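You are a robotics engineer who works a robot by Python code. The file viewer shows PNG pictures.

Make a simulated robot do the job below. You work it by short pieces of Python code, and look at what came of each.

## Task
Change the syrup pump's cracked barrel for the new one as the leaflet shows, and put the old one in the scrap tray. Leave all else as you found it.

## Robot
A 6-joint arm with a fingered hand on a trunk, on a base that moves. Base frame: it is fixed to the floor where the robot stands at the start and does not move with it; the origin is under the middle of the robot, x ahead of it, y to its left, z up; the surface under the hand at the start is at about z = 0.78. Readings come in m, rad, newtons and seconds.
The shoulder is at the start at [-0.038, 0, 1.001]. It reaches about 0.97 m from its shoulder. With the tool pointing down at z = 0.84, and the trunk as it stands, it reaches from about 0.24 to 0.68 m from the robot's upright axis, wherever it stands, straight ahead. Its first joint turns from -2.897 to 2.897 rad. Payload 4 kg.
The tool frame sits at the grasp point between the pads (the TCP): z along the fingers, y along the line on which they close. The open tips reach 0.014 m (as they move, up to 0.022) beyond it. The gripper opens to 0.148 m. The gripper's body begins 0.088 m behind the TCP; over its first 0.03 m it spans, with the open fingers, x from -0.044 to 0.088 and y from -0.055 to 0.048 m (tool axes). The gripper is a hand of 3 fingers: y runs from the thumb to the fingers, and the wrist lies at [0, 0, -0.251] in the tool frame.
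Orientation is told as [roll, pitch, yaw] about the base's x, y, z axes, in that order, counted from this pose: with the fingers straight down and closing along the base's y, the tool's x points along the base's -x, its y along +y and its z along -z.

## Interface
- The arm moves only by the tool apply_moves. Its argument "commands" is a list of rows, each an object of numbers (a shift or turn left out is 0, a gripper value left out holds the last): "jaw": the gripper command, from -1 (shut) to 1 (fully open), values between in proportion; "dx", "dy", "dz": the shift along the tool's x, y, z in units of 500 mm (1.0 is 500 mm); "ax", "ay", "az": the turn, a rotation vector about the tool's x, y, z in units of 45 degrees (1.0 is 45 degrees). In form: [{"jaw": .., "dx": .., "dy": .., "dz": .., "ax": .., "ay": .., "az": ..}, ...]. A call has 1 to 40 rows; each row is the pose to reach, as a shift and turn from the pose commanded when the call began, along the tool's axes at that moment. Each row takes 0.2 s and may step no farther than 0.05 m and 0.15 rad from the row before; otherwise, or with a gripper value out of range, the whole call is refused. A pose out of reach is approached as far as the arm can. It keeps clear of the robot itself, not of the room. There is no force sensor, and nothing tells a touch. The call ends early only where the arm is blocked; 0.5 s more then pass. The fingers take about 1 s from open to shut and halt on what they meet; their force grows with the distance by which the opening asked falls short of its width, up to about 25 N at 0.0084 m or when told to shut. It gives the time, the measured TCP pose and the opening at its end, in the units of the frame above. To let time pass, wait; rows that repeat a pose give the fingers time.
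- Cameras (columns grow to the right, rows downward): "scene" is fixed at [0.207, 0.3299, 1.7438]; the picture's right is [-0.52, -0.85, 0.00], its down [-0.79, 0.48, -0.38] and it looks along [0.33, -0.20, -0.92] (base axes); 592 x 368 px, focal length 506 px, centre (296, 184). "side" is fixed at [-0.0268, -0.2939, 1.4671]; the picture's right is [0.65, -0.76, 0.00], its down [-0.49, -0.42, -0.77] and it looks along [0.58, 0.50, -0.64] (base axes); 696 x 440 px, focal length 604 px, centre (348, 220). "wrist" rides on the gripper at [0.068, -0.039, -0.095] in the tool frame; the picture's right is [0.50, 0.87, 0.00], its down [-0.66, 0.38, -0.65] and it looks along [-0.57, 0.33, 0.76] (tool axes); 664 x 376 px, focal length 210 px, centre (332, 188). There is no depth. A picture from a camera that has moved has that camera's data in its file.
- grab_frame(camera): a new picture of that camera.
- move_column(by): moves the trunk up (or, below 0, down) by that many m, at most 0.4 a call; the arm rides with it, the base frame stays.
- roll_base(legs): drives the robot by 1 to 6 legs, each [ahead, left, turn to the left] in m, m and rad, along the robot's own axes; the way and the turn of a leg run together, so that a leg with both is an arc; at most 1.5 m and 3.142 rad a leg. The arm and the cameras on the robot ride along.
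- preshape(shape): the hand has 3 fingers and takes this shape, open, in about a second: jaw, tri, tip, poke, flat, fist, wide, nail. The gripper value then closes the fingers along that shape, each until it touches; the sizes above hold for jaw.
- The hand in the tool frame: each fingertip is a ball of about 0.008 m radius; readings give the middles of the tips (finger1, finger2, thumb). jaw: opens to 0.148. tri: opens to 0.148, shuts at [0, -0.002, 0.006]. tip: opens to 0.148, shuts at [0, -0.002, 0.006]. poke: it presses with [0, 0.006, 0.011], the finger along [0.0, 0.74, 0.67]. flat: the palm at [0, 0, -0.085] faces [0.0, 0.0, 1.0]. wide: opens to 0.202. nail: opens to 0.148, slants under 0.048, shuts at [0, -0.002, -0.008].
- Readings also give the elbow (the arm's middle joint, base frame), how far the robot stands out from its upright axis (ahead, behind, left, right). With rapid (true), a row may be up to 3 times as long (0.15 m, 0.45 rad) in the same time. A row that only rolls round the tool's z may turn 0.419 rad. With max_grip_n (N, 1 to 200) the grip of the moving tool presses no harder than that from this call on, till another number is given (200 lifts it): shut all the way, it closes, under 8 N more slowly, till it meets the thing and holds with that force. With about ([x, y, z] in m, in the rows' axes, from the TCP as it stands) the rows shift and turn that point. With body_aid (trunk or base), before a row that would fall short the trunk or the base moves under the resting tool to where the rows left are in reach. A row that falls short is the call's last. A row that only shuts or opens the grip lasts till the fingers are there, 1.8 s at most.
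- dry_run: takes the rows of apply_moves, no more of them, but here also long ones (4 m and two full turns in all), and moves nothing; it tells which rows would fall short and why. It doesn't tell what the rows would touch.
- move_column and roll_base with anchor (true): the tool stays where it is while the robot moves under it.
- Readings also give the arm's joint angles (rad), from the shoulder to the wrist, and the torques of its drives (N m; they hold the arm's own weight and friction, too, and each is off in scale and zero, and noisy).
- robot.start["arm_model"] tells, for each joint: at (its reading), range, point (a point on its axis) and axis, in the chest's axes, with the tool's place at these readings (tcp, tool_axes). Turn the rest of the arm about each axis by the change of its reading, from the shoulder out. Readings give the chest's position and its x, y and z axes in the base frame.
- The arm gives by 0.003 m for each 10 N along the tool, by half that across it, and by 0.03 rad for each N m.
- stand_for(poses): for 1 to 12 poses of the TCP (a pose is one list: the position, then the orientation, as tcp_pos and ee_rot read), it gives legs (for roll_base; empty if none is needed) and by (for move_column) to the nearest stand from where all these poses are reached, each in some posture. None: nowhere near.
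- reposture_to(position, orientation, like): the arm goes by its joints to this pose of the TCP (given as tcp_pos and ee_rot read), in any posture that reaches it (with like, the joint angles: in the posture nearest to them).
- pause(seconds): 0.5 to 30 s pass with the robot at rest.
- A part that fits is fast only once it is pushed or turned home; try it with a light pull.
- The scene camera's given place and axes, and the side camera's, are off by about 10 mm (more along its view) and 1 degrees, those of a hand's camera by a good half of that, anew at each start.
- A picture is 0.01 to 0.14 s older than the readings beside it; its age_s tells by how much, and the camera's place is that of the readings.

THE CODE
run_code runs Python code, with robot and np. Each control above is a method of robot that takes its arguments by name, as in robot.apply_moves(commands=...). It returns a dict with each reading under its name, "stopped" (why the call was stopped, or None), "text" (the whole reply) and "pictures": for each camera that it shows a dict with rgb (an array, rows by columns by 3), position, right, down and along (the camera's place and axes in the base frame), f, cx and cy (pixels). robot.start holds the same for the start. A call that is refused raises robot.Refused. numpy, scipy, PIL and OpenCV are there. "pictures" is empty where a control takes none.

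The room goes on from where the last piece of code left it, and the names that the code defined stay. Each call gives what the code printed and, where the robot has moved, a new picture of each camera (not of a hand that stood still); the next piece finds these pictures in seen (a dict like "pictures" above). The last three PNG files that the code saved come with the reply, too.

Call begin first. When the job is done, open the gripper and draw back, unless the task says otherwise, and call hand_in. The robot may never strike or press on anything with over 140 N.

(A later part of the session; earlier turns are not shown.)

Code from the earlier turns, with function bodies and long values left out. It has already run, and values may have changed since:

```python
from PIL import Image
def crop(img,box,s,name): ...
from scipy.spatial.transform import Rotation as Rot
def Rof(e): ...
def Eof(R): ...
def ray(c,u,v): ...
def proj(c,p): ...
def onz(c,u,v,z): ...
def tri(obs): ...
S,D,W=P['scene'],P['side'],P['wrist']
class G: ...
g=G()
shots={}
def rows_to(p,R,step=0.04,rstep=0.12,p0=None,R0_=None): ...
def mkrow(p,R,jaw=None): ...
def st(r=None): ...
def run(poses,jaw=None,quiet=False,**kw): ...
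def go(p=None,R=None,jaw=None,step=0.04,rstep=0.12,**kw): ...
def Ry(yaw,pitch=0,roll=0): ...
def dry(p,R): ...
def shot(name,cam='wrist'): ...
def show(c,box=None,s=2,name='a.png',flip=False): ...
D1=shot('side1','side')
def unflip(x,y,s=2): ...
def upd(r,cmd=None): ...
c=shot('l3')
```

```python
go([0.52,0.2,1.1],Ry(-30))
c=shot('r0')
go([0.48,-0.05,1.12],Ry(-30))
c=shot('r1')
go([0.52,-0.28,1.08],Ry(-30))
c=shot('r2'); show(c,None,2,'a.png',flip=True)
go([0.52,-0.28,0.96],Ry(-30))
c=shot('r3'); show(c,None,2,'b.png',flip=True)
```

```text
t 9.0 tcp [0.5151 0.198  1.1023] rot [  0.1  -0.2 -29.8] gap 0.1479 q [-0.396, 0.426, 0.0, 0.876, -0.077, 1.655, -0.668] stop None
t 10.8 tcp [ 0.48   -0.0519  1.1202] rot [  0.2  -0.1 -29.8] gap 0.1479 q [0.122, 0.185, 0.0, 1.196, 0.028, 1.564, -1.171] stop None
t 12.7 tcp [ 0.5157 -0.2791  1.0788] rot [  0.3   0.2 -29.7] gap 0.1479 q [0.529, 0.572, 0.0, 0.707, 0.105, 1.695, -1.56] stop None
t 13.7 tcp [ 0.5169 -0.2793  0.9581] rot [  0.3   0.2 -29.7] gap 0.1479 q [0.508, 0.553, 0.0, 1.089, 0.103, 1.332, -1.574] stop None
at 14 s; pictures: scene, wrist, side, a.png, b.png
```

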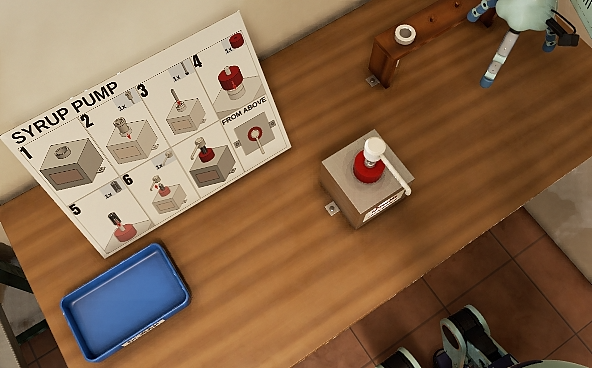

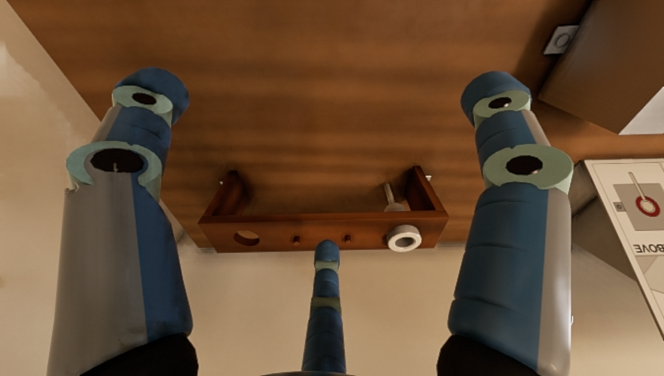

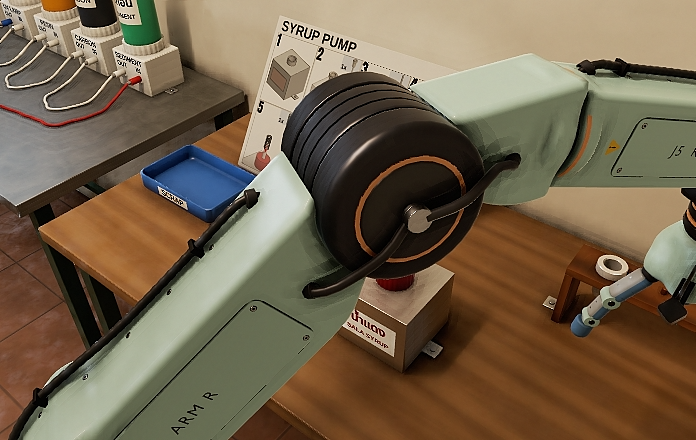

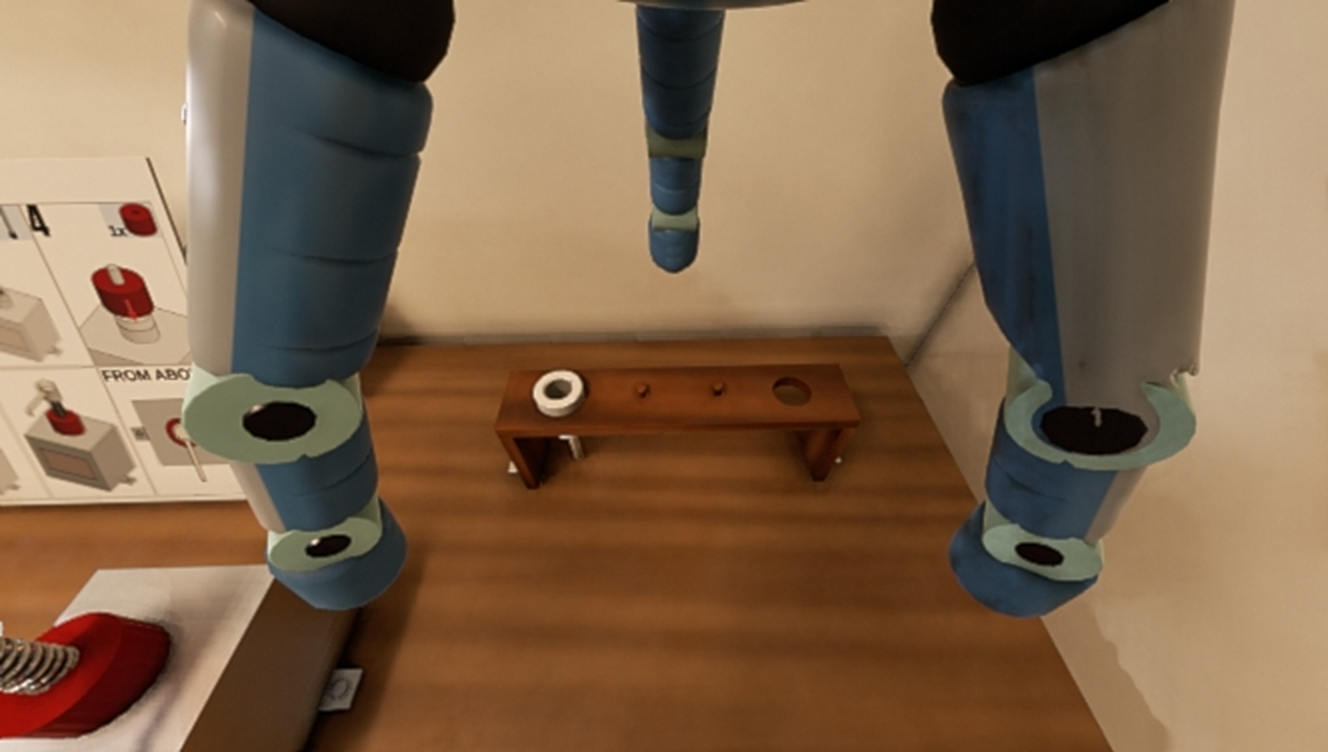

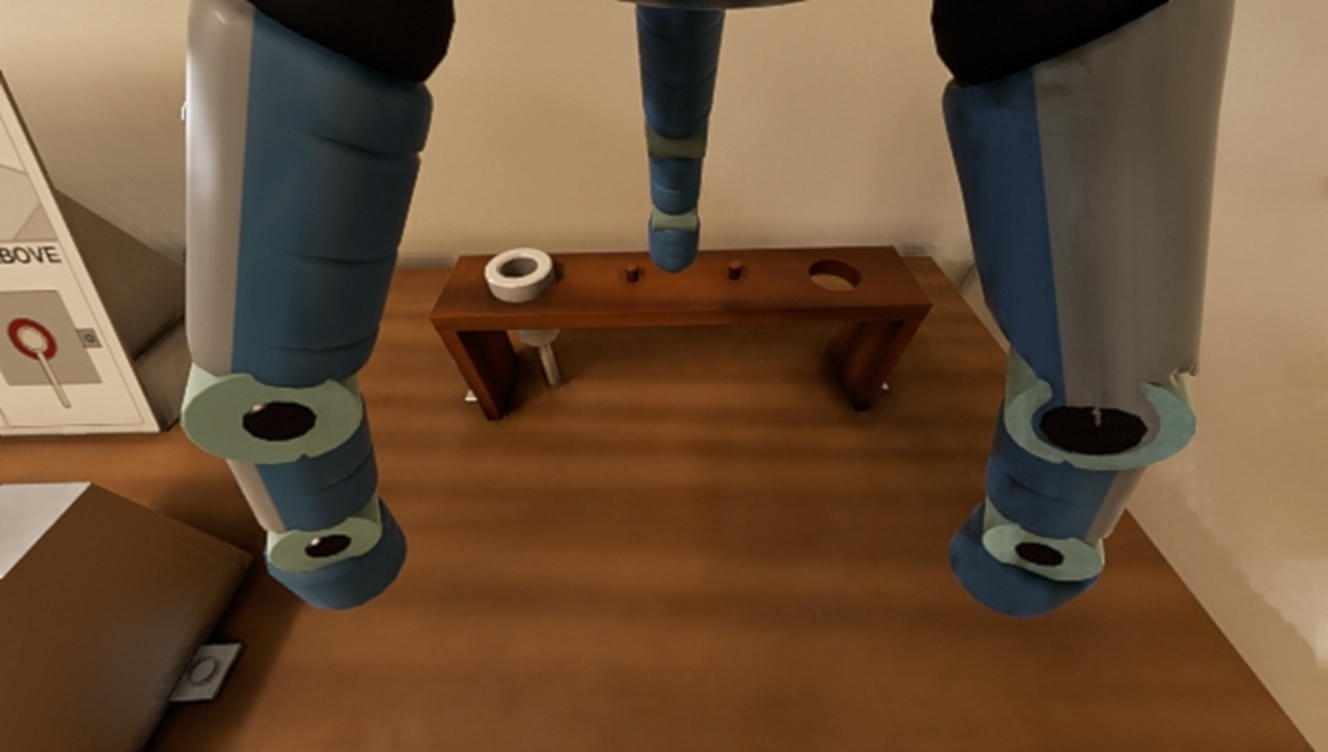

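```python
a,b=shots['r2'],shots['r3']
for n,p,q in [('barrel',(558,384),(519,266)),('peg1',(642,387),(631,269)),('peg2',(717,386),(735,265)),('hole',(791,389),(834,274)),('rackFL',(495,427),(431,319)),('rackFR',(860,420),(932,303)),('foot',(530,488),(492,420)),('tblcorner',(888,337),(930,257))]:
    print(n,tri([(a,*unflip(*p)),(b,*unflip(*q))]))
for uv in [(540,218),(590,280),(470,306),(400,350),(440,355)]: print(uv,onz(S,*uv,0.0),onz(S,*uv,0.15))
print(onz(a,*unflip(1113,750),0.78),onz(a,*unflip(905,365),0.78))
r=robot.stand_for(poses=[[0.67,-0.42,1.05,0,0,-0.5],[0.67,-0.2,1.05,0,0,-0.5],[0.455,0.02,1.12,0,0,0],[0.455,0.02,0.9,0,0,0]]); print(r['text'])
show(shots['r1'],None,2,'a.png',flip=True)
```

```text
barrel (array([ 0.6636, -0.1879,  0.8986]), [array([ 0.8, -0.3]), array([-1.1,  0.3])])
peg1 (array([ 0.6618, -0.2588,  0.8972]), [array([ 1.1, -0.1]), array([-1.4,  0.1])])
peg2 (array([ 0.6607, -0.3227,  0.9004]), [array([0.6, 0.1]), array([-0.8, -0.1])])
hole (array([ 0.6669, -0.3888,  0.8889]), [array([0.5, 0.2]), array([-0.7, -0.2])])
rackFL (array([ 0.6277, -0.1403,  0.8867]), [array([ 0.7, -0.4]), array([-1.1,  0.5])])
rackFR (array([ 0.6317, -0.436 ,  0.8932]), [array([0.8, 0.4]), array([-1.2, -0.5])])
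foot (array([ 0.6212, -0.1474,  0.7908]), [array([ 0.2, -0.2]), array([-0.3,  0.2])])
tblcorner (array([ 0.8382, -0.5705,  0.7874]), [array([1.1, 0.4]), array([-1.3, -0.4])])
(540, 218) [ 0.245  -0.7339  0.    ] [ 0.2417 -0.6424  0.15  ]
(590, 280) [-0.0164 -0.7275  0.    ] [ 0.0028 -0.6365  0.15  ]
(470, 306) [ 0.1317 -0.3172  0.    ] [ 0.1382 -0.2615  0.15  ]
(400, 350) [ 0.1407 -0.0307  0.    ] [0.1464 0.0003 0.15  ]
(440, 355) [ 0.0595 -0.1331  0.    ] [ 0.0722 -0.0933  0.15  ]
[ 0.4311 -0.592   0.78  ] [ 0.7937 -0.5822  0.78  ]
legs: [[0.15, -0.225, 0.0]]
by: 0.1
at 14 s; pictures: scene, wrist, side, a.png
```

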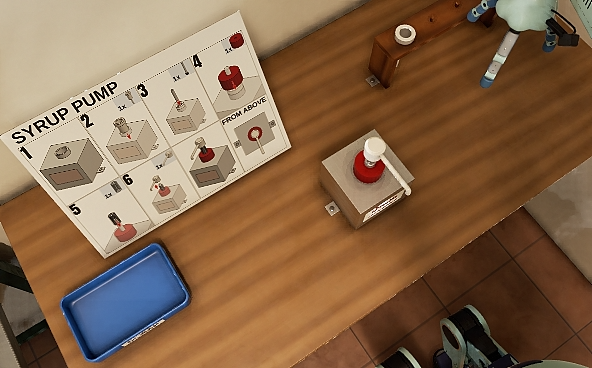

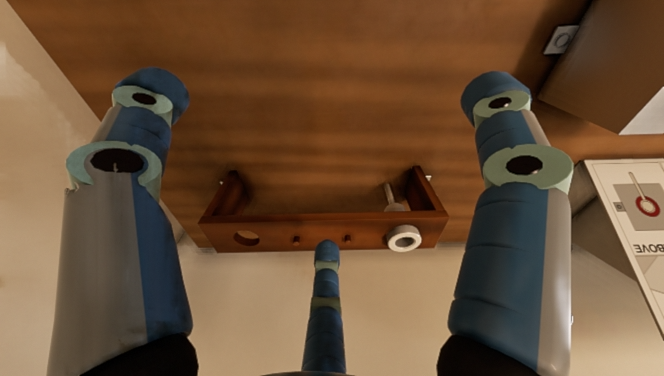

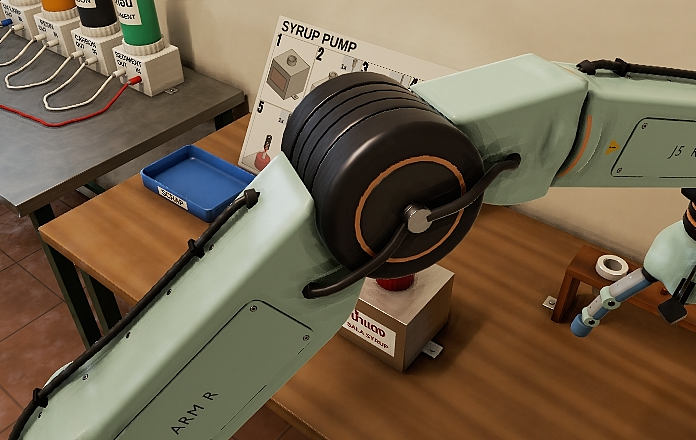

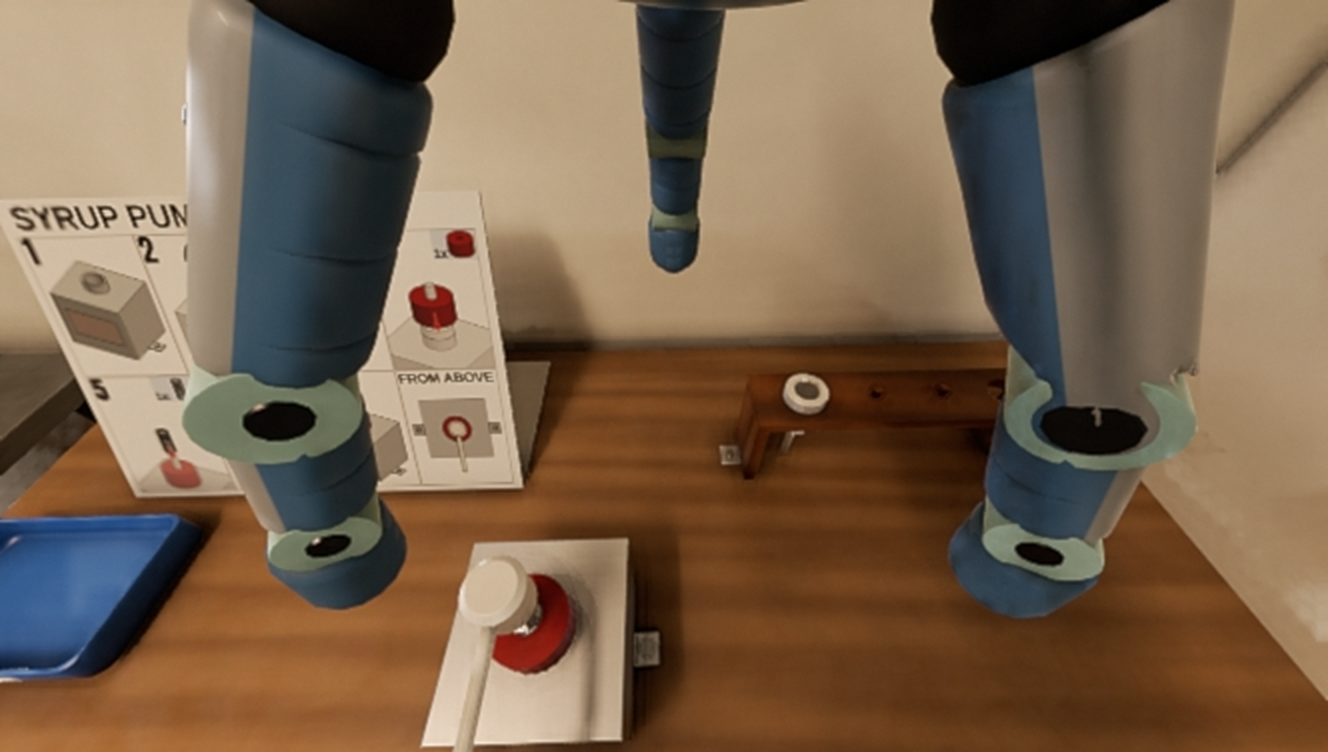

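```python
go([0.5,-0.28,1.08],Ry(-30))
go([0.36,-0.28,1.08],Ry(-130),rstep=0.14)
go([0.33,-0.28,1.08],Ry(-240),rstep=0.14)
c=shot('back'); show(c,None,2,'a.png',flip=True)
```

```text
t 14.9 tcp [ 0.4988 -0.2823  1.0805] rot [  0.2   0.2 -29.7] gap 0.1479 q [0.552, 0.506, 0.0, 0.822, 0.106, 1.646, -1.587] stop None
t 17.9 tcp [ 0.3585 -0.2823  1.0783] rot [   0.     0.4 -130.1] gap 0.1479 q [0.719, 0.124, 0.0, 1.464, 0.14, 1.407, -0.033] stop None
t 21.1 tcp [ 0.3291 -0.2825  1.0796] rot [ -0.1  -0.2 120.1] gap 0.1479 q [0.764, 0.066, 0.0, 1.548, 0.14, 1.389, 1.836] stop None
at 21 s; pictures: scene, wrist, side, a.png
```

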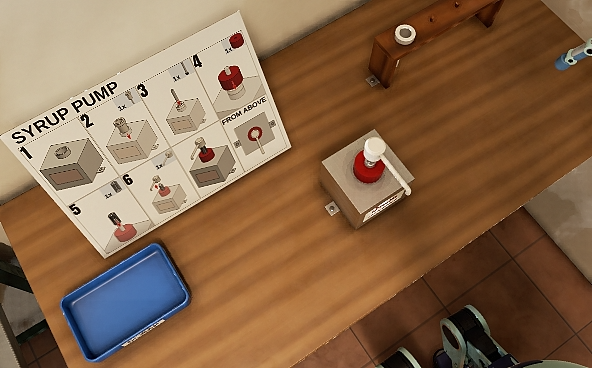

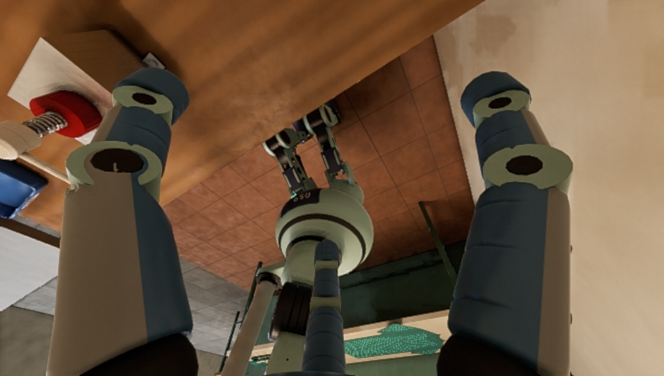

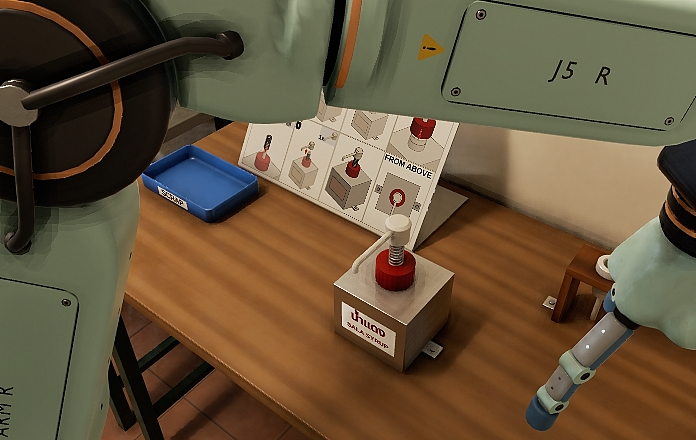

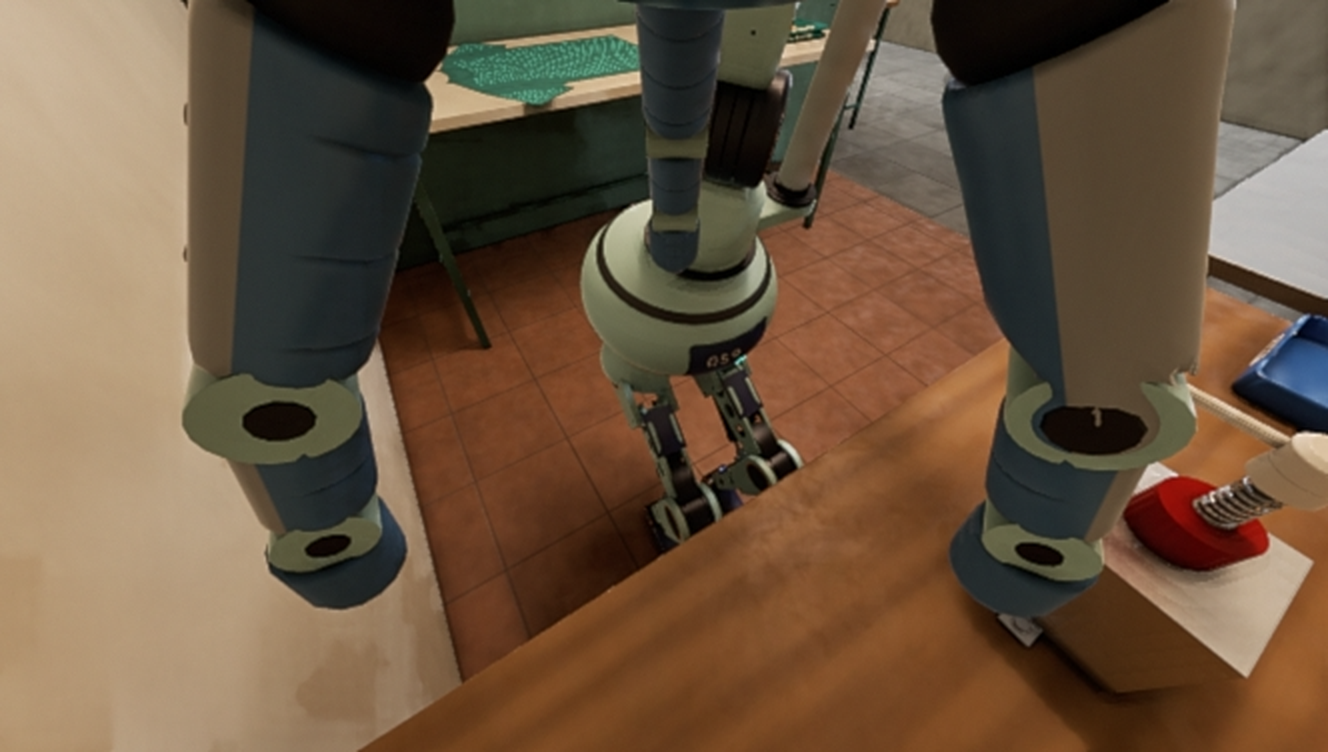

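```python
go([0.33,-0.2,1.1],Ry(-130),rstep=0.14)
go([0.33,-0.15,1.12],Ry(-30),rstep=0.14)
r=robot.roll_base(legs=[[0.12,-0.07,0]]); upd(r); print(r['text'])
r=robot.move_column(by=0.08); upd(r); print(r['text'])
dry([0.667,-0.389,1.05],Ry(-30))
dry([0.667,-0.389,0.9],Ry(-30))
dry([0.455,0.02,0.9],Ry(-30))
```

```text
t 24.3 tcp [ 0.3285 -0.2029  1.0978] rot [  -0.2    0.1 -129.5] gap 0.1479 q [0.609, -0.073, 0.0, 1.649, 0.115, 1.41, 0.073] stop None
t 27.3 tcp [ 0.3302 -0.154   1.1209] rot [  0.1   0.2 -29.8] gap 0.1479 q [0.492, -0.141, 0.0, 1.653, 0.096, 1.459, -1.548] stop None
time: 28.9
tcp_pos: [0.4494, -0.2222, 1.1196]
ee_rot: [0.004, 0.004, -0.521]
finger_gap: 0.1479
shape: jaw
fingertips: [[0.0716, 0.0413, 0.0064], [-0.0713, 0.0413, 0.0061], [0.0002, -0.0818, 0.0063]]
joint angles: [0.492, -0.14, 0.0, 1.653, 0.098, 1.459, -1.545]
joint torques: [0.86, -10.09, -0.36, -8.01, -0.01, 0.2, -0.08]
elbow: [0.1416, -0.0625, 1.3712]
trunk travel left (down, up): [-0.151, 0.166]
robot x, y, heading: [0.1182, -0.068, 0.003]
stands out: [0.421, 0.315, 0.345, 0.26]
chest position: [0.0507, -0.0691, 1.0074]
chest axes: [[0.9806, 0.0024, -0.196], [-0.0024, 1.0, 0.0002], [0.196, 0.0002, 0.9806]]
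time: 30.4
tcp_pos: [0.4488, -0.222, 1.1996]
ee_rot: [0.004, 0.004, -0.521]
finger_gap: 0.1479
shape: jaw
fingertips: [[0.0716, 0.0413, 0.0064], [-0.0713, 0.0413, 0.0061], [0.0002, -0.0818, 0.0063]]
joint angles: [0.48, -0.122, 0.0, 1.658, 0.08, 1.464, -1.531]
joint torques: [0.55, -10.09, -0.31, -8.26, -0.01, 0.01, -0.03]
elbow: [0.1368, -0.0641, 1.4504]
trunk travel left (down, up): [-0.231, 0.086]
robot x, y, heading: [0.1186, -0.0683, 0.003]
stands out: [0.42, 0.301, 0.345, 0.26]
chest position: [0.055, -0.0682, 1.0836]
chest axes: [[0.9863, 0.0024, -0.165], [-0.0024, 1.0, 0.0], [0.165, 0.0004, 0.9863]]
every row is in reach
fingertips at the last pose, as now bent (base frame): [[0.626, -0.317, 1.044], [0.749, -0.388, 1.044], [0.626, -0.459, 1.044]]
every row is in reach
fingertips at the last pose, as now bent (base frame): [[0.626, -0.317, 0.894], [0.749, -0.388, 0.894], [0.626, -0.459, 0.894]]
every row is in reach
fingertips at the last pose, as now bent (base frame): [[0.413, 0.092, 0.895], [0.536, 0.021, 0.895], [0.413, -0.05, 0.895]]
at 30 s; pictures: scene, wrist, side
```

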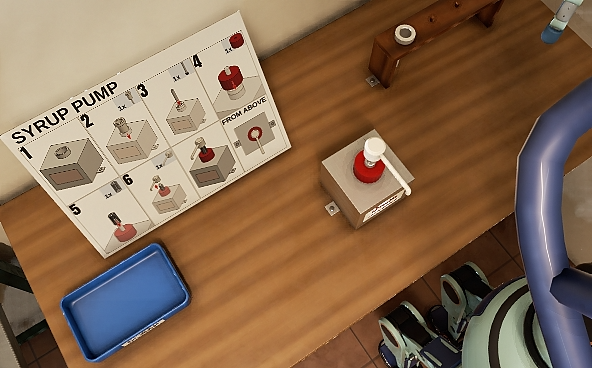

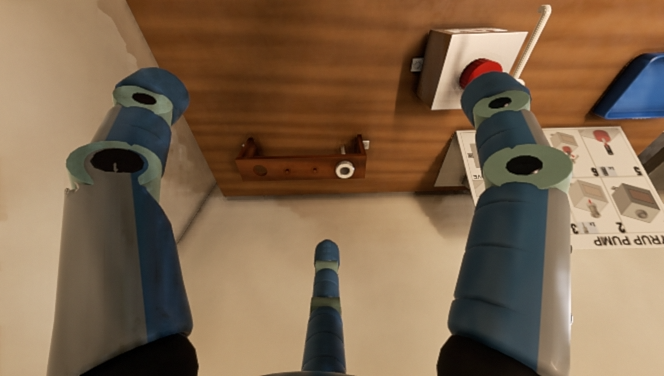

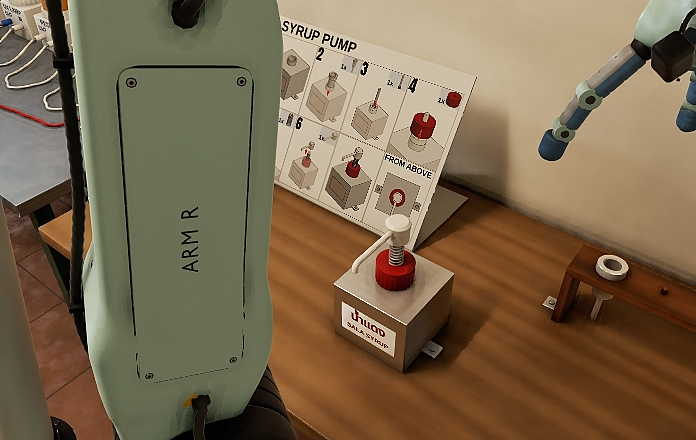

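```python
def settle(p=None,R=None,n=2,tol=0.0004,jaw=None):
    # free-air closed loop
    p=g.p.copy() if p is None else np.array(p,float); R=g.R.copy() if R is None else R
    for i in range(n):
        r=robot.pause(seconds=0.5); upd(r)
        if np.linalg.norm(g.mp-p)<tol and Rot.from_matrix(g.mR.T@R).magnitude()<0.003: break
        go(p,R,jaw=jaw,quiet=True)
    g.p,g.R=p,R
C0=np.array([0.455,0.02])
def view(name,C,yaw,back,z):
    a=np.radians(yaw+30); p=np.r_[C-back*np.array([np.cos(a),np.sin(a)]),z]
    go(p,Ry(yaw),rstep=0.14); r=robot.pause(seconds=0.5); upd(r); return shot(name)
view('p0',C0,-30,0.07,1.06)
view('p1',C0,30,0.05,1.05)
view('p2',C0,75,0.05,1.05)
go(None,Ry(-30),rstep=0.14)
view('p3',C0,-120,0.05,1.05)
view('p4',C0,-165,0.05,1.05)
view('p5',C0,-210,0.05,1.05)
def montage(names,box,s,fn,cols=3):
    ims=[Image.fromarray(np.asarray(shots[n]['rgb']).astype(np.uint8)).crop(box) for n in names]
    w,h=int(ims[0].width*s),int(ims[0].height*s); rows=(len(ims)+cols-1)//cols
    M=Image.new('RGB',(w*cols,h*rows))
    for i,im in enumerate(ims): M.paste(im.resize((w,h),Image.LANCZOS),((i%cols)*w,(i//cols)*h))
    M.save(fn)
montage(['p0','p1','p2','p3','p4','p5'],(232,50,432,280),2.5,'a.png')
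```

```text
t 32.7 tcp [0.3867 0.0186 1.0573] rot [ -0.1   0.1 -29.7] gap 0.1479 q [-0.319, -0.26, 0.0, 2.218, -0.061, 1.028, -0.7] stop None
t 35.1 tcp [ 0.4294 -0.0231  1.0546] rot [ 0.2  0.  29.8] gap 0.1479 q [-0.147, -0.176, 0.0, 2.133, -0.024, 1.021, -1.929] stop None
t 37.3 tcp [ 0.4684 -0.0274  1.051 ] rot [-0.3  0.  75.2] gap 0.1479 q [-0.12, -0.079, 0.0, 2.033, -0.028, 1.019, -2.751] stop None
t 41.0 tcp [ 0.4682 -0.0275  1.0508] rot [  0.2   0.1 -30.2] gap 0.1479 q [-0.117, -0.079, 0.0, 2.033, -0.023, 1.019, -0.913] stop None
t 43.7 tcp [0.4528 0.0704 1.0504] rot [   0.    -0.3 -120.1] gap 0.1479 q [-0.4, -0.04, 0.0, 2.0, -0.079, 1.033, 0.965] stop None
t 45.7 tcp [0.4901 0.0549 1.0498] rot [  -0.2    0.1 -165.2] gap 0.1479 q [-0.325, 0.026, 0.0, 1.913, -0.058, 1.045, 1.663] stop None
t 47.9 tcp [0.5062 0.0212 1.0486] rot [ -0.1  -0.2 149.9] gap 0.1479 q [-0.227, 0.04, 0.0, 1.888, -0.04, 1.052, 2.34] stop None
at 48 s; pictures: scene, wrist, side, a.png
```

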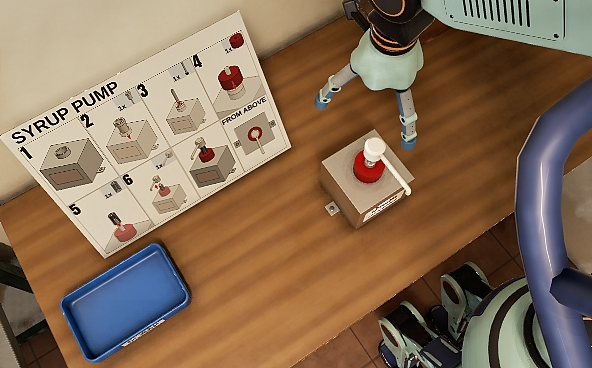

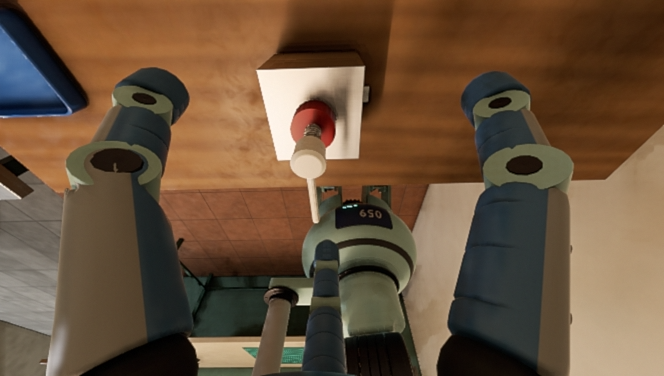

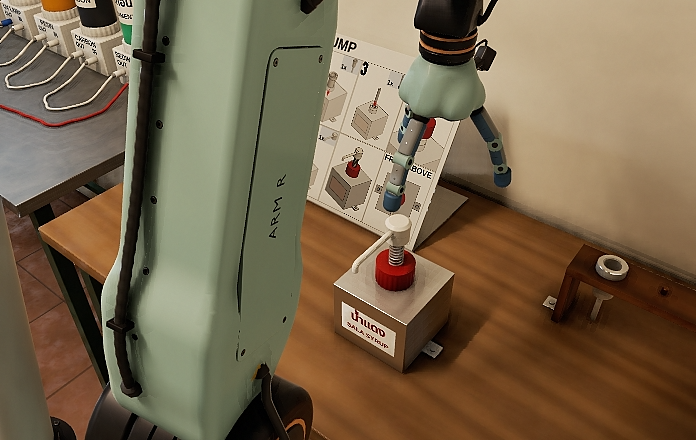

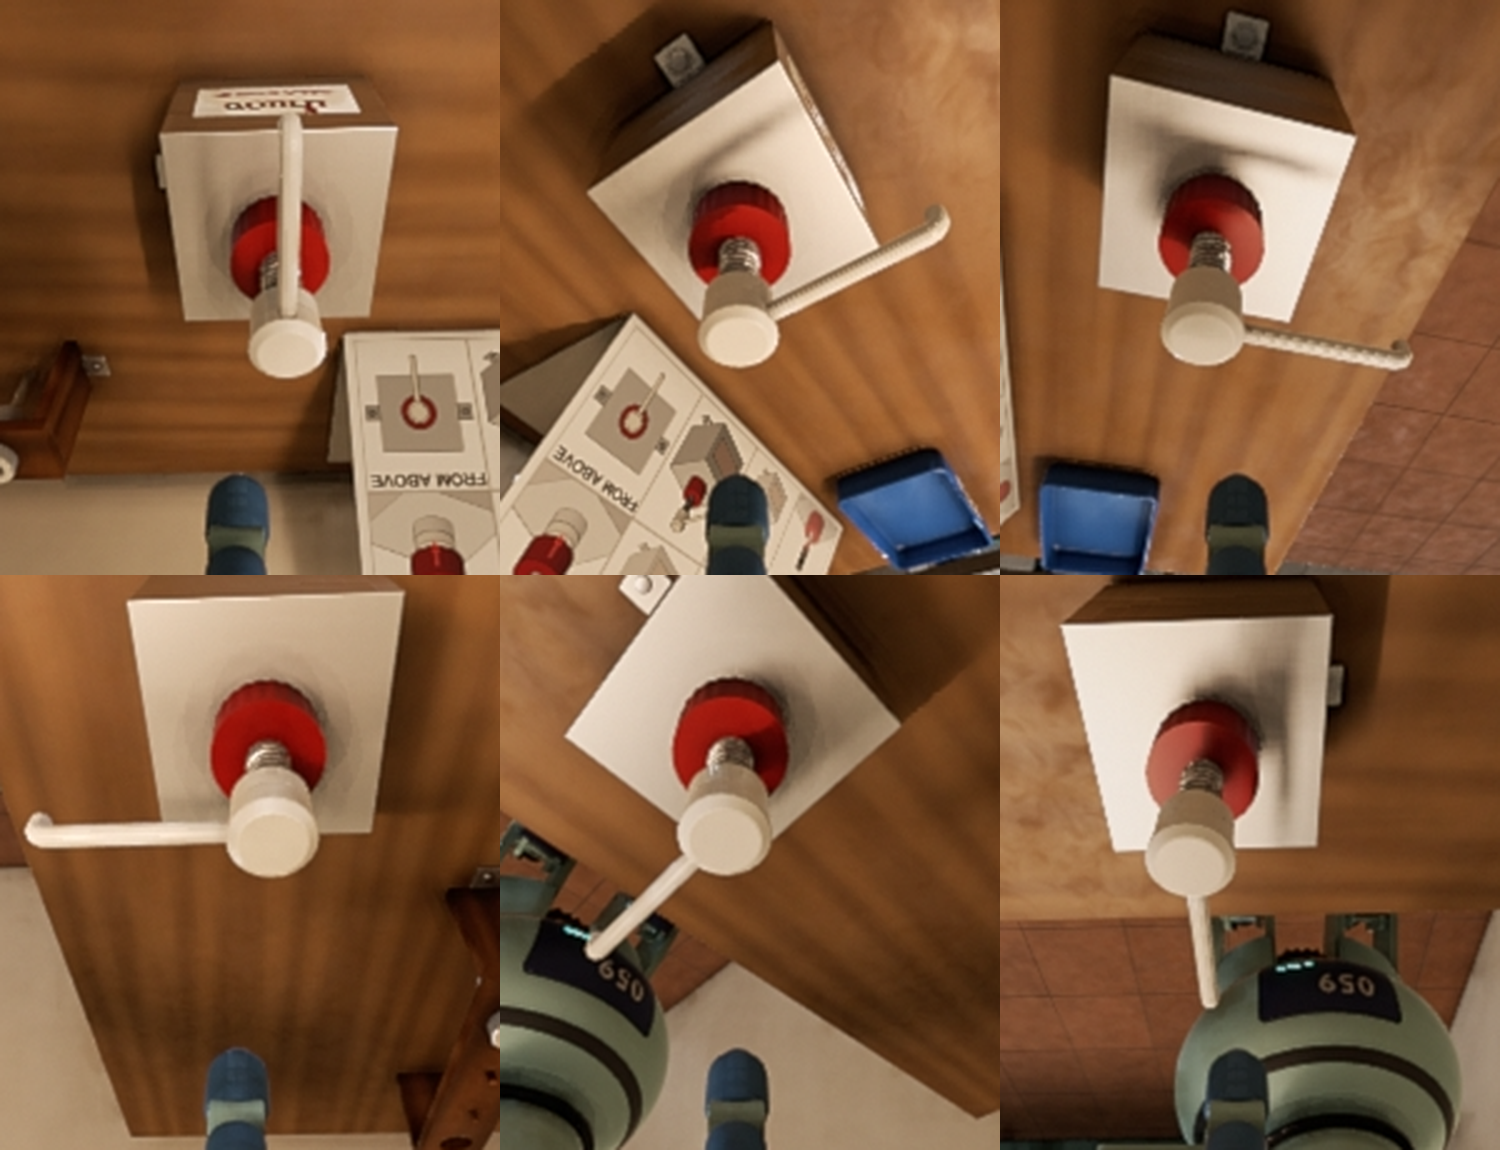

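```python
def tview(name,yaw,tilt,dist,side=0):
    # tilt>0: camera looks more horizontally
    a=np.radians(yaw+30); d=np.array([np.cos(a),np.sin(a),0]); n=np.array([-d[1],d[0],0])
    R=Rot.from_rotvec(d*np.radians(side)).as_matrix()@Rot.from_rotvec(-n*np.radians(tilt)).as_matrix()@Ry(yaw)
    look=R@Rot.from_rotvec(np.array([0.5,0.866,0])*np.radians(0)).as_matrix()@np.array([-0.37,0.215,0.90])
    cam=np.array([0.455,0.02,0.92])-look/np.linalg.norm(look)*dist
    p=cam-R@np.array([0.068,-0.039,-0.095])
    tips=[p+R@np.array(t) for t in g.last['fingertips']]
    print(name,p,np.array(tips)[:,2]); return p,R
T={}
for nm,args in dict(t0=(-210,-20,0.25),t1=(-120,28,0.27),t2=(-120,0,0.26,25),t3=(-120,-22,0.25),t4=(30,28,0.27),t5=(-30,0,0.26,-25)).items():
    T[nm]=tview(nm,*args)
```

```text
t0 [0.4375 0.0205 1.0528] [1.0609 1.0189 1.0609]
t1 [0.4545 0.123  1.0338] [1.0087 1.0671 1.0089]
t2 [0.3954 0.0533 1.0465] [1.0709 1.041  1.0109]
t3 [ 0.4545 -0.0021  1.0521] [1.0617 1.0156 1.0616]
t4 [ 0.404  -0.0695  1.0338] [1.0087 1.0671 1.0089]
t5 [0.4217 0.0786 1.0469] [1.0109 1.0414 1.0711]
at 48 s; pictures: none, as the robot has not moved
```

```python
go(g.p+[0,0,0.03])
for nm in ['t0','t1','t2','t3','t5','t4']:
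    p,R=T[nm]; go(p+[0,0,0.03],R,rstep=0.14); upd(robot.pause(seconds=0.5)); shot(nm)
go([0.40,-0.02,1.08],Ry(-30))
montage(['t0','t1','t2','t3','t4','t5'],(232,50,432,250),2.5,'a.png')
```

```text
t 49.0 tcp [0.5063 0.0228 1.0778] rot [  0.   -0.1 150.1] gap 0.1479 q [-0.236, 0.012, 0.0, 1.836, -0.042, 1.131, 2.344] stop None
t 50.1 tcp [0.4369 0.0203 1.0825] rot [-10.4  17.8 148.4] gap 0.1479 q [-0.382, -0.365, 0.0, 2.29, -0.284, 0.745, 2.642] stop None
t 53.6 tcp [0.4548 0.1203 1.0655] rot [  15.1  -24.1 -123.1] gap 0.1479 q [-0.749, 0.215, 0.0, 1.735, -0.466, 1.449, 1.435] stop None
t 55.5 tcp [0.3959 0.0556 1.0757] rot [  22.1   12.6 -117.2] gap 0.1479 q [-0.632, -0.452, 0.0, 2.423, -0.52, 0.724, 1.47] stop None
t 57.4 tcp [ 0.4537 -0.0014  1.0817] rot [ -11.6   18.9 -122. ] gap 0.1479 q [0.086, -0.129, 0.0, 2.053, 0.443, 1.127, 0.237] stop None
t 61.0 tcp [0.4227 0.0767 1.0772] rot [-21.9 -12.4 -27.8] gap 0.1479 q [-0.703, 0.042, 0.0, 1.915, -0.443, 1.381, -0.173] stop None
t 63.9 tcp [ 0.4026 -0.0707  1.0634] rot [ 15.4 -24.   26.8] gap 0.1479 q [0.438, -0.316, 0.0, 2.353, 0.672, 1.025, -2.904] stop None
t 66.7 tcp [ 0.4003 -0.0181  1.0813] rot [ -0.1  -0.2 -30.1] gap 0.1479 q [-0.183, -0.278, 0.0, 2.157, -0.037, 1.098, -0.845] stop None
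at 67 s; pictures: scene, wrist, side, a.png
```

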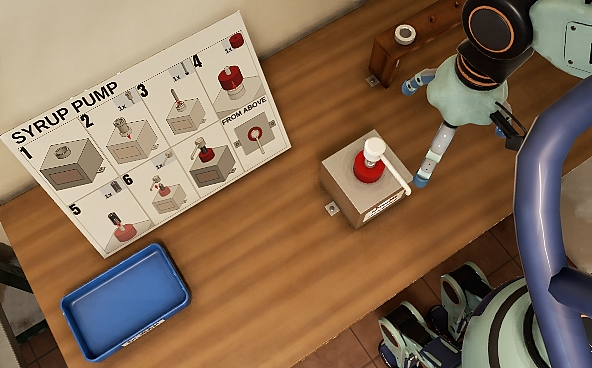

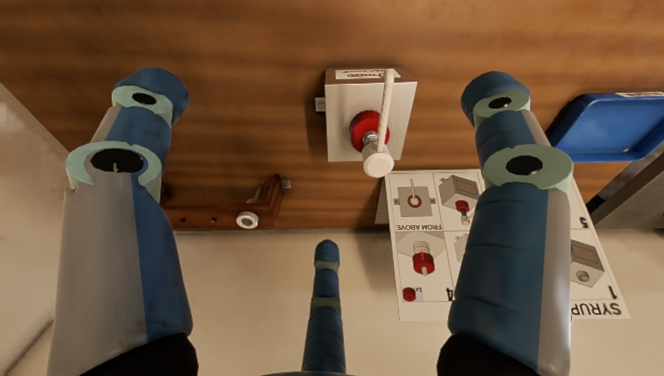

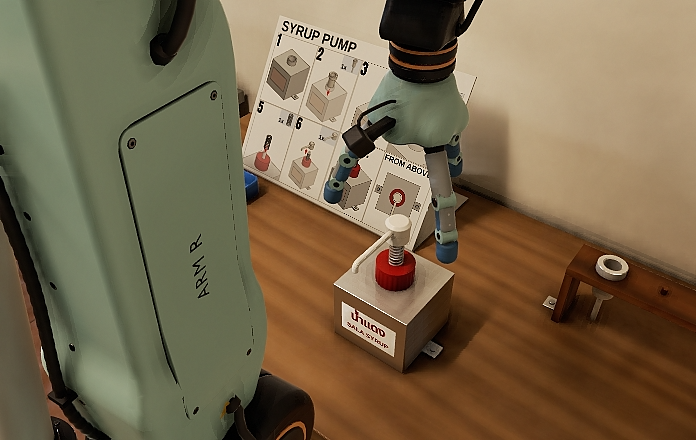

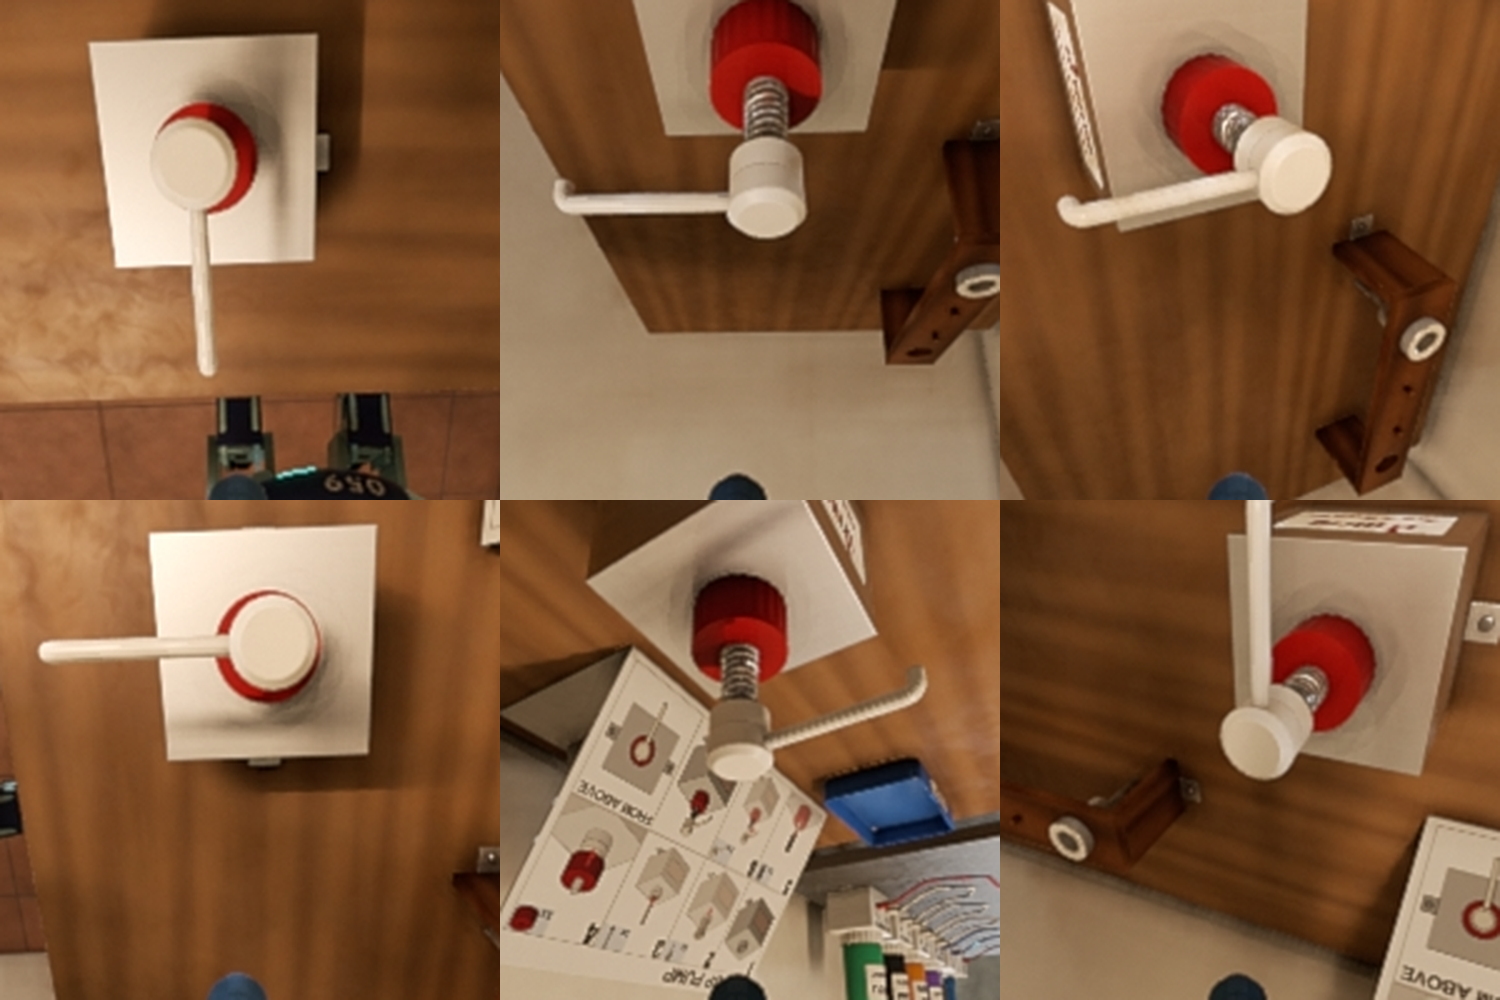

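```python
from scipy.optimize import least_squares
obs=[]
def addm(names,org,s,w,h,data,cols=3):
    for i,n in enumerate(names):
        for k,(x,y) in data.get(n,{}).items():
            obs.append((n,k,org[0]+(x-(i%cols)*w)/s,org[1]+(y-(i//cols)*h)/s))
addm(['p0','p1','p2','p3','p4','p5'],(232,50),2.5,500,575,dict(
 p0=dict(FR=(161,132),FL=(398,127),BL=(371,317),BR=(185,320),H=(286,349),tab=(97,366)),
 p1=dict(FR=(779,61),BR=(588,190),H=(738,338)),
 p2=dict(BR=(1111,76),FR=(1355,137),FL=(1289,321),BL=(1100,287),H=(1202,335)),
 p3=dict(FL=(128,601),BL=(404,592),BR=(371,832),H=(272,842)),
 p4=dict(FL=(566,737),BR=(902,721),H=(723,840)),
 p5=dict(BL=(1061,626),BR=(1332,616),FR=(1317,845),FL=(1114,851),H=(1190,864))))
addm(['t0','t1','t2','t3','t4','t5'],(232,50),2.5,500,500,dict(
 t0=dict(BL=(89,42),BR=(318,34),FR=(314,260),FL=(115,268),H=(192,166)),
 t1=dict(FR=(666,135),BR=(866,130),H=(766,217),NB=(979,282)),
 t2=dict(FR=(1119,232),H=(1296,173),NB=(1426,342),tab=(1361,226)),
 t3=dict(FL=(149,533),BL=(377,524),BR=(368,754),FR=(168,760),H=(273,641)),
 t4=dict(BR=(586,580),FL=(877,634),H=(740,763)),
 t5=dict(FR=(1228,535),FL=(1467,547),BL=(1420,775),H=(1255,745),NB=(1069,840),tab=(1190,791))))
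for n,d in dict(r2=dict(NB=(558,384),P1=(642,387),P2=(717,386),HO=(791,389),RFL=(495,427),RFR=(860,420)),r3=dict(NB=(519,266),P1=(631,269),P2=(735,265),HO=(834,274),RFL=(431,319),RFR=(932,303)),r1=dict(NB=(806,390),FL=(421,746),FR=(621,741),BR=(628,538),BL=(474,543),H=(494,591),tab=(729,454))).items():
    for k,p in d.items(): obs.append((n,k,*unflip(*p)))
def camM(c): return np.array([c['right'],c['down'],c['along']]).T
c=shots['p0']; print(c['R'].T@(c['position']-c['tcp']), c['R'].T@camM(c))
c=shots['t3']; print(c['R'].T@(c['position']-c['tcp']), c['R'].T@camM(c))
def corr(c,x):
    M=camM(c); U,_,Vt=np.linalg.svd(M); M=U@Vt
    M2=M@Rot.from_rotvec(x[3:6]).as_matrix()
    d=dict(c); d['position']=np.array(c['position'])+M@x[:3]; d['right'],d['down'],d['along']=M2.T
    if len(x)>6: d['f']=c['f']*(1+x[6])
    return d
def BA(obs,freef=False):
    keys=sorted({o[1] for o in obs}); X0=[tri([(shots[n],u,v) for n,k2,u,v in obs if k2==k])[0] for k in keys]
    def res(x):
        xc=x[:7].copy(); 
        if not freef: xc[6]=0
        cs={n:corr(shots[n],xc) for n in {o[0] for o in obs}}
        X=dict(zip(keys,x[7:].reshape(-1,3)))
        return np.r_[np.concatenate([proj(cs[n],X[k])-[u,v] for n,k,u,v in obs]),x[:3]/0.006*0.4,x[3:6]/0.012*0.4,x[6]/0.02*0.4]
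    s=least_squares(res,np.r_[np.zeros(7),np.ravel(X0)],loss='soft_l1',f_scale=0.7,x_scale=0.001)
    r=res(s.x)[:-7].reshape(-1,2)
    print('cam',s.x[:7],'rms',np.sqrt((r**2).mean()))
    for o,e in zip(obs,r):
        if np.abs(e).max()>0.9: print(o[:2],e)
    X=dict(zip(keys,s.x[7:].reshape(-1,3)))
    for k in keys: print(k,X[k])
    return s.x[:7],X
xw,X=BA(obs); _=BA(obs,True)
```

```text
[ 0.0693 -0.0398 -0.0948] [[ 0.5012 -0.6538 -0.5669]
 [ 0.8653  0.3794  0.3273]
 [ 0.001  -0.6546  0.7559]]
[ 0.0661 -0.0381 -0.0941] [[ 0.4984 -0.656  -0.5669]
 [ 0.8669  0.3768  0.3262]
 [-0.0004 -0.654   0.7564]]
cam [ 0.0024  0.0032  0.0035 -0.0052  0.0083 -0.0056  0.    ] rms 0.7059718507958684
('p0', 'FR') [-0.9327  2.0324]
('p0', 'FL') [-1.1015  1.5209]
('p0', 'BL') [-1.5618  0.6134]
('p0', 'H') [-0.5439  1.8125]
('p2', 'BR') [-0.2646 -1.4761]
('p4', 'BR') [-0.251   1.0575]
('p4', 'H') [ 0.6299 -1.4495]
('t1', 'H') [-0.315  -0.9706]
('t1', 'NB') [1.1726 1.7587]
('t2', 'FR') [ 0.9021 -0.6001]
('t2', 'H') [0.5978 1.1296]
('t3', 'FL') [-0.8598 -1.0009]
('t3', 'BL') [-0.4419 -1.3683]
('t3', 'H') [-1.0044 -0.0413]
('t5', 'FR') [ 0.5848 -1.418 ]
('t5', 'H') [ 0.7319 -1.2998]
('t5', 'tab') [ 0.3595 -1.1735]
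('r2', 'NB') [ 1.0739 -1.7342]
('r2', 'P1') [ 1.4918 -0.0401]
('r2', 'RFL') [ 1.2534 -0.3925]
('r2', 'RFR') [0.9262 0.416 ]
('r1', 'H') [0.1725 1.5381]
BL [0.5227 0.1011 0.8812]
BR [ 0.5281 -0.0193  0.8792]
FL [0.403  0.0961 0.8801]
FR [ 0.4078 -0.0237  0.8805]
H [0.465  0.0386 0.9805]
HO [ 0.6746 -0.3837  0.8886]
NB [ 0.6645 -0.1831  0.901 ]
P1 [ 0.6692 -0.2525  0.8963]
P2 [ 0.6679 -0.3174  0.9001]
RFL [ 0.634  -0.1333  0.8854]
RFR [ 0.6396 -0.431   0.8929]
tab [ 0.6601 -0.1203  0.7864]
cam [ 0.0024  0.0026  0.0068 -0.0077  0.0082 -0.0052 -0.0133] rms 0.6985586398185444
('p0', 'FR') [-0.8939  2.0796]
('p0', 'FL') [-1.1451  1.6644]
('p0', 'BL') [-1.7426  0.5494]
('p0', 'H') [-0.5716  1.8194]
('p2', 'BR') [-0.3415 -1.5353]
('p4', 'BR') [-0.2666  1.0637]
('p4', 'H') [ 0.6858 -1.4003]
('t1', 'H') [-0.2863 -1.0425]
('t1', 'NB') [0.5602 1.973 ]
('t2', 'FR') [ 1.0201 -0.5645]
('t2', 'H') [0.5652 1.1105]
('t3', 'FL') [-0.7831 -0.9418]
('t3', 'BL') [-0.5062 -1.3357]
('t3', 'H') [-0.9667 -0.0617]
('t5', 'FR') [ 0.6185 -1.3939]
('t5', 'H') [ 0.7679 -1.3258]
('t5', 'tab') [ 0.4004 -1.1934]
('r2', 'NB') [ 0.8484 -1.6614]
('r2', 'P1') [ 1.4535 -0.0403]
('r2', 'RFL') [ 1.0591 -0.3739]
('r2', 'RFR') [1.0993 0.4538]
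('r1', 'H') [0.2993 1.2941]
BL [0.5226 0.101  0.8813]
BR [ 0.5281 -0.0193  0.8792]
FL [0.4032 0.0961 0.8802]
FR [ 0.4078 -0.0237  0.8804]
H [0.465  0.0385 0.9803]
HO [ 0.675  -0.3842  0.8884]
NB [ 0.6643 -0.1833  0.9016]
P1 [ 0.6694 -0.2525  0.8963]
P2 [ 0.6682 -0.3176  0.8999]
RFL [ 0.6343 -0.133   0.8852]
RFR [ 0.64   -0.4316  0.8924]
tab [ 0.6608 -0.1211  0.7859]
at 67 s; pictures: none, as the robot has not moved
```

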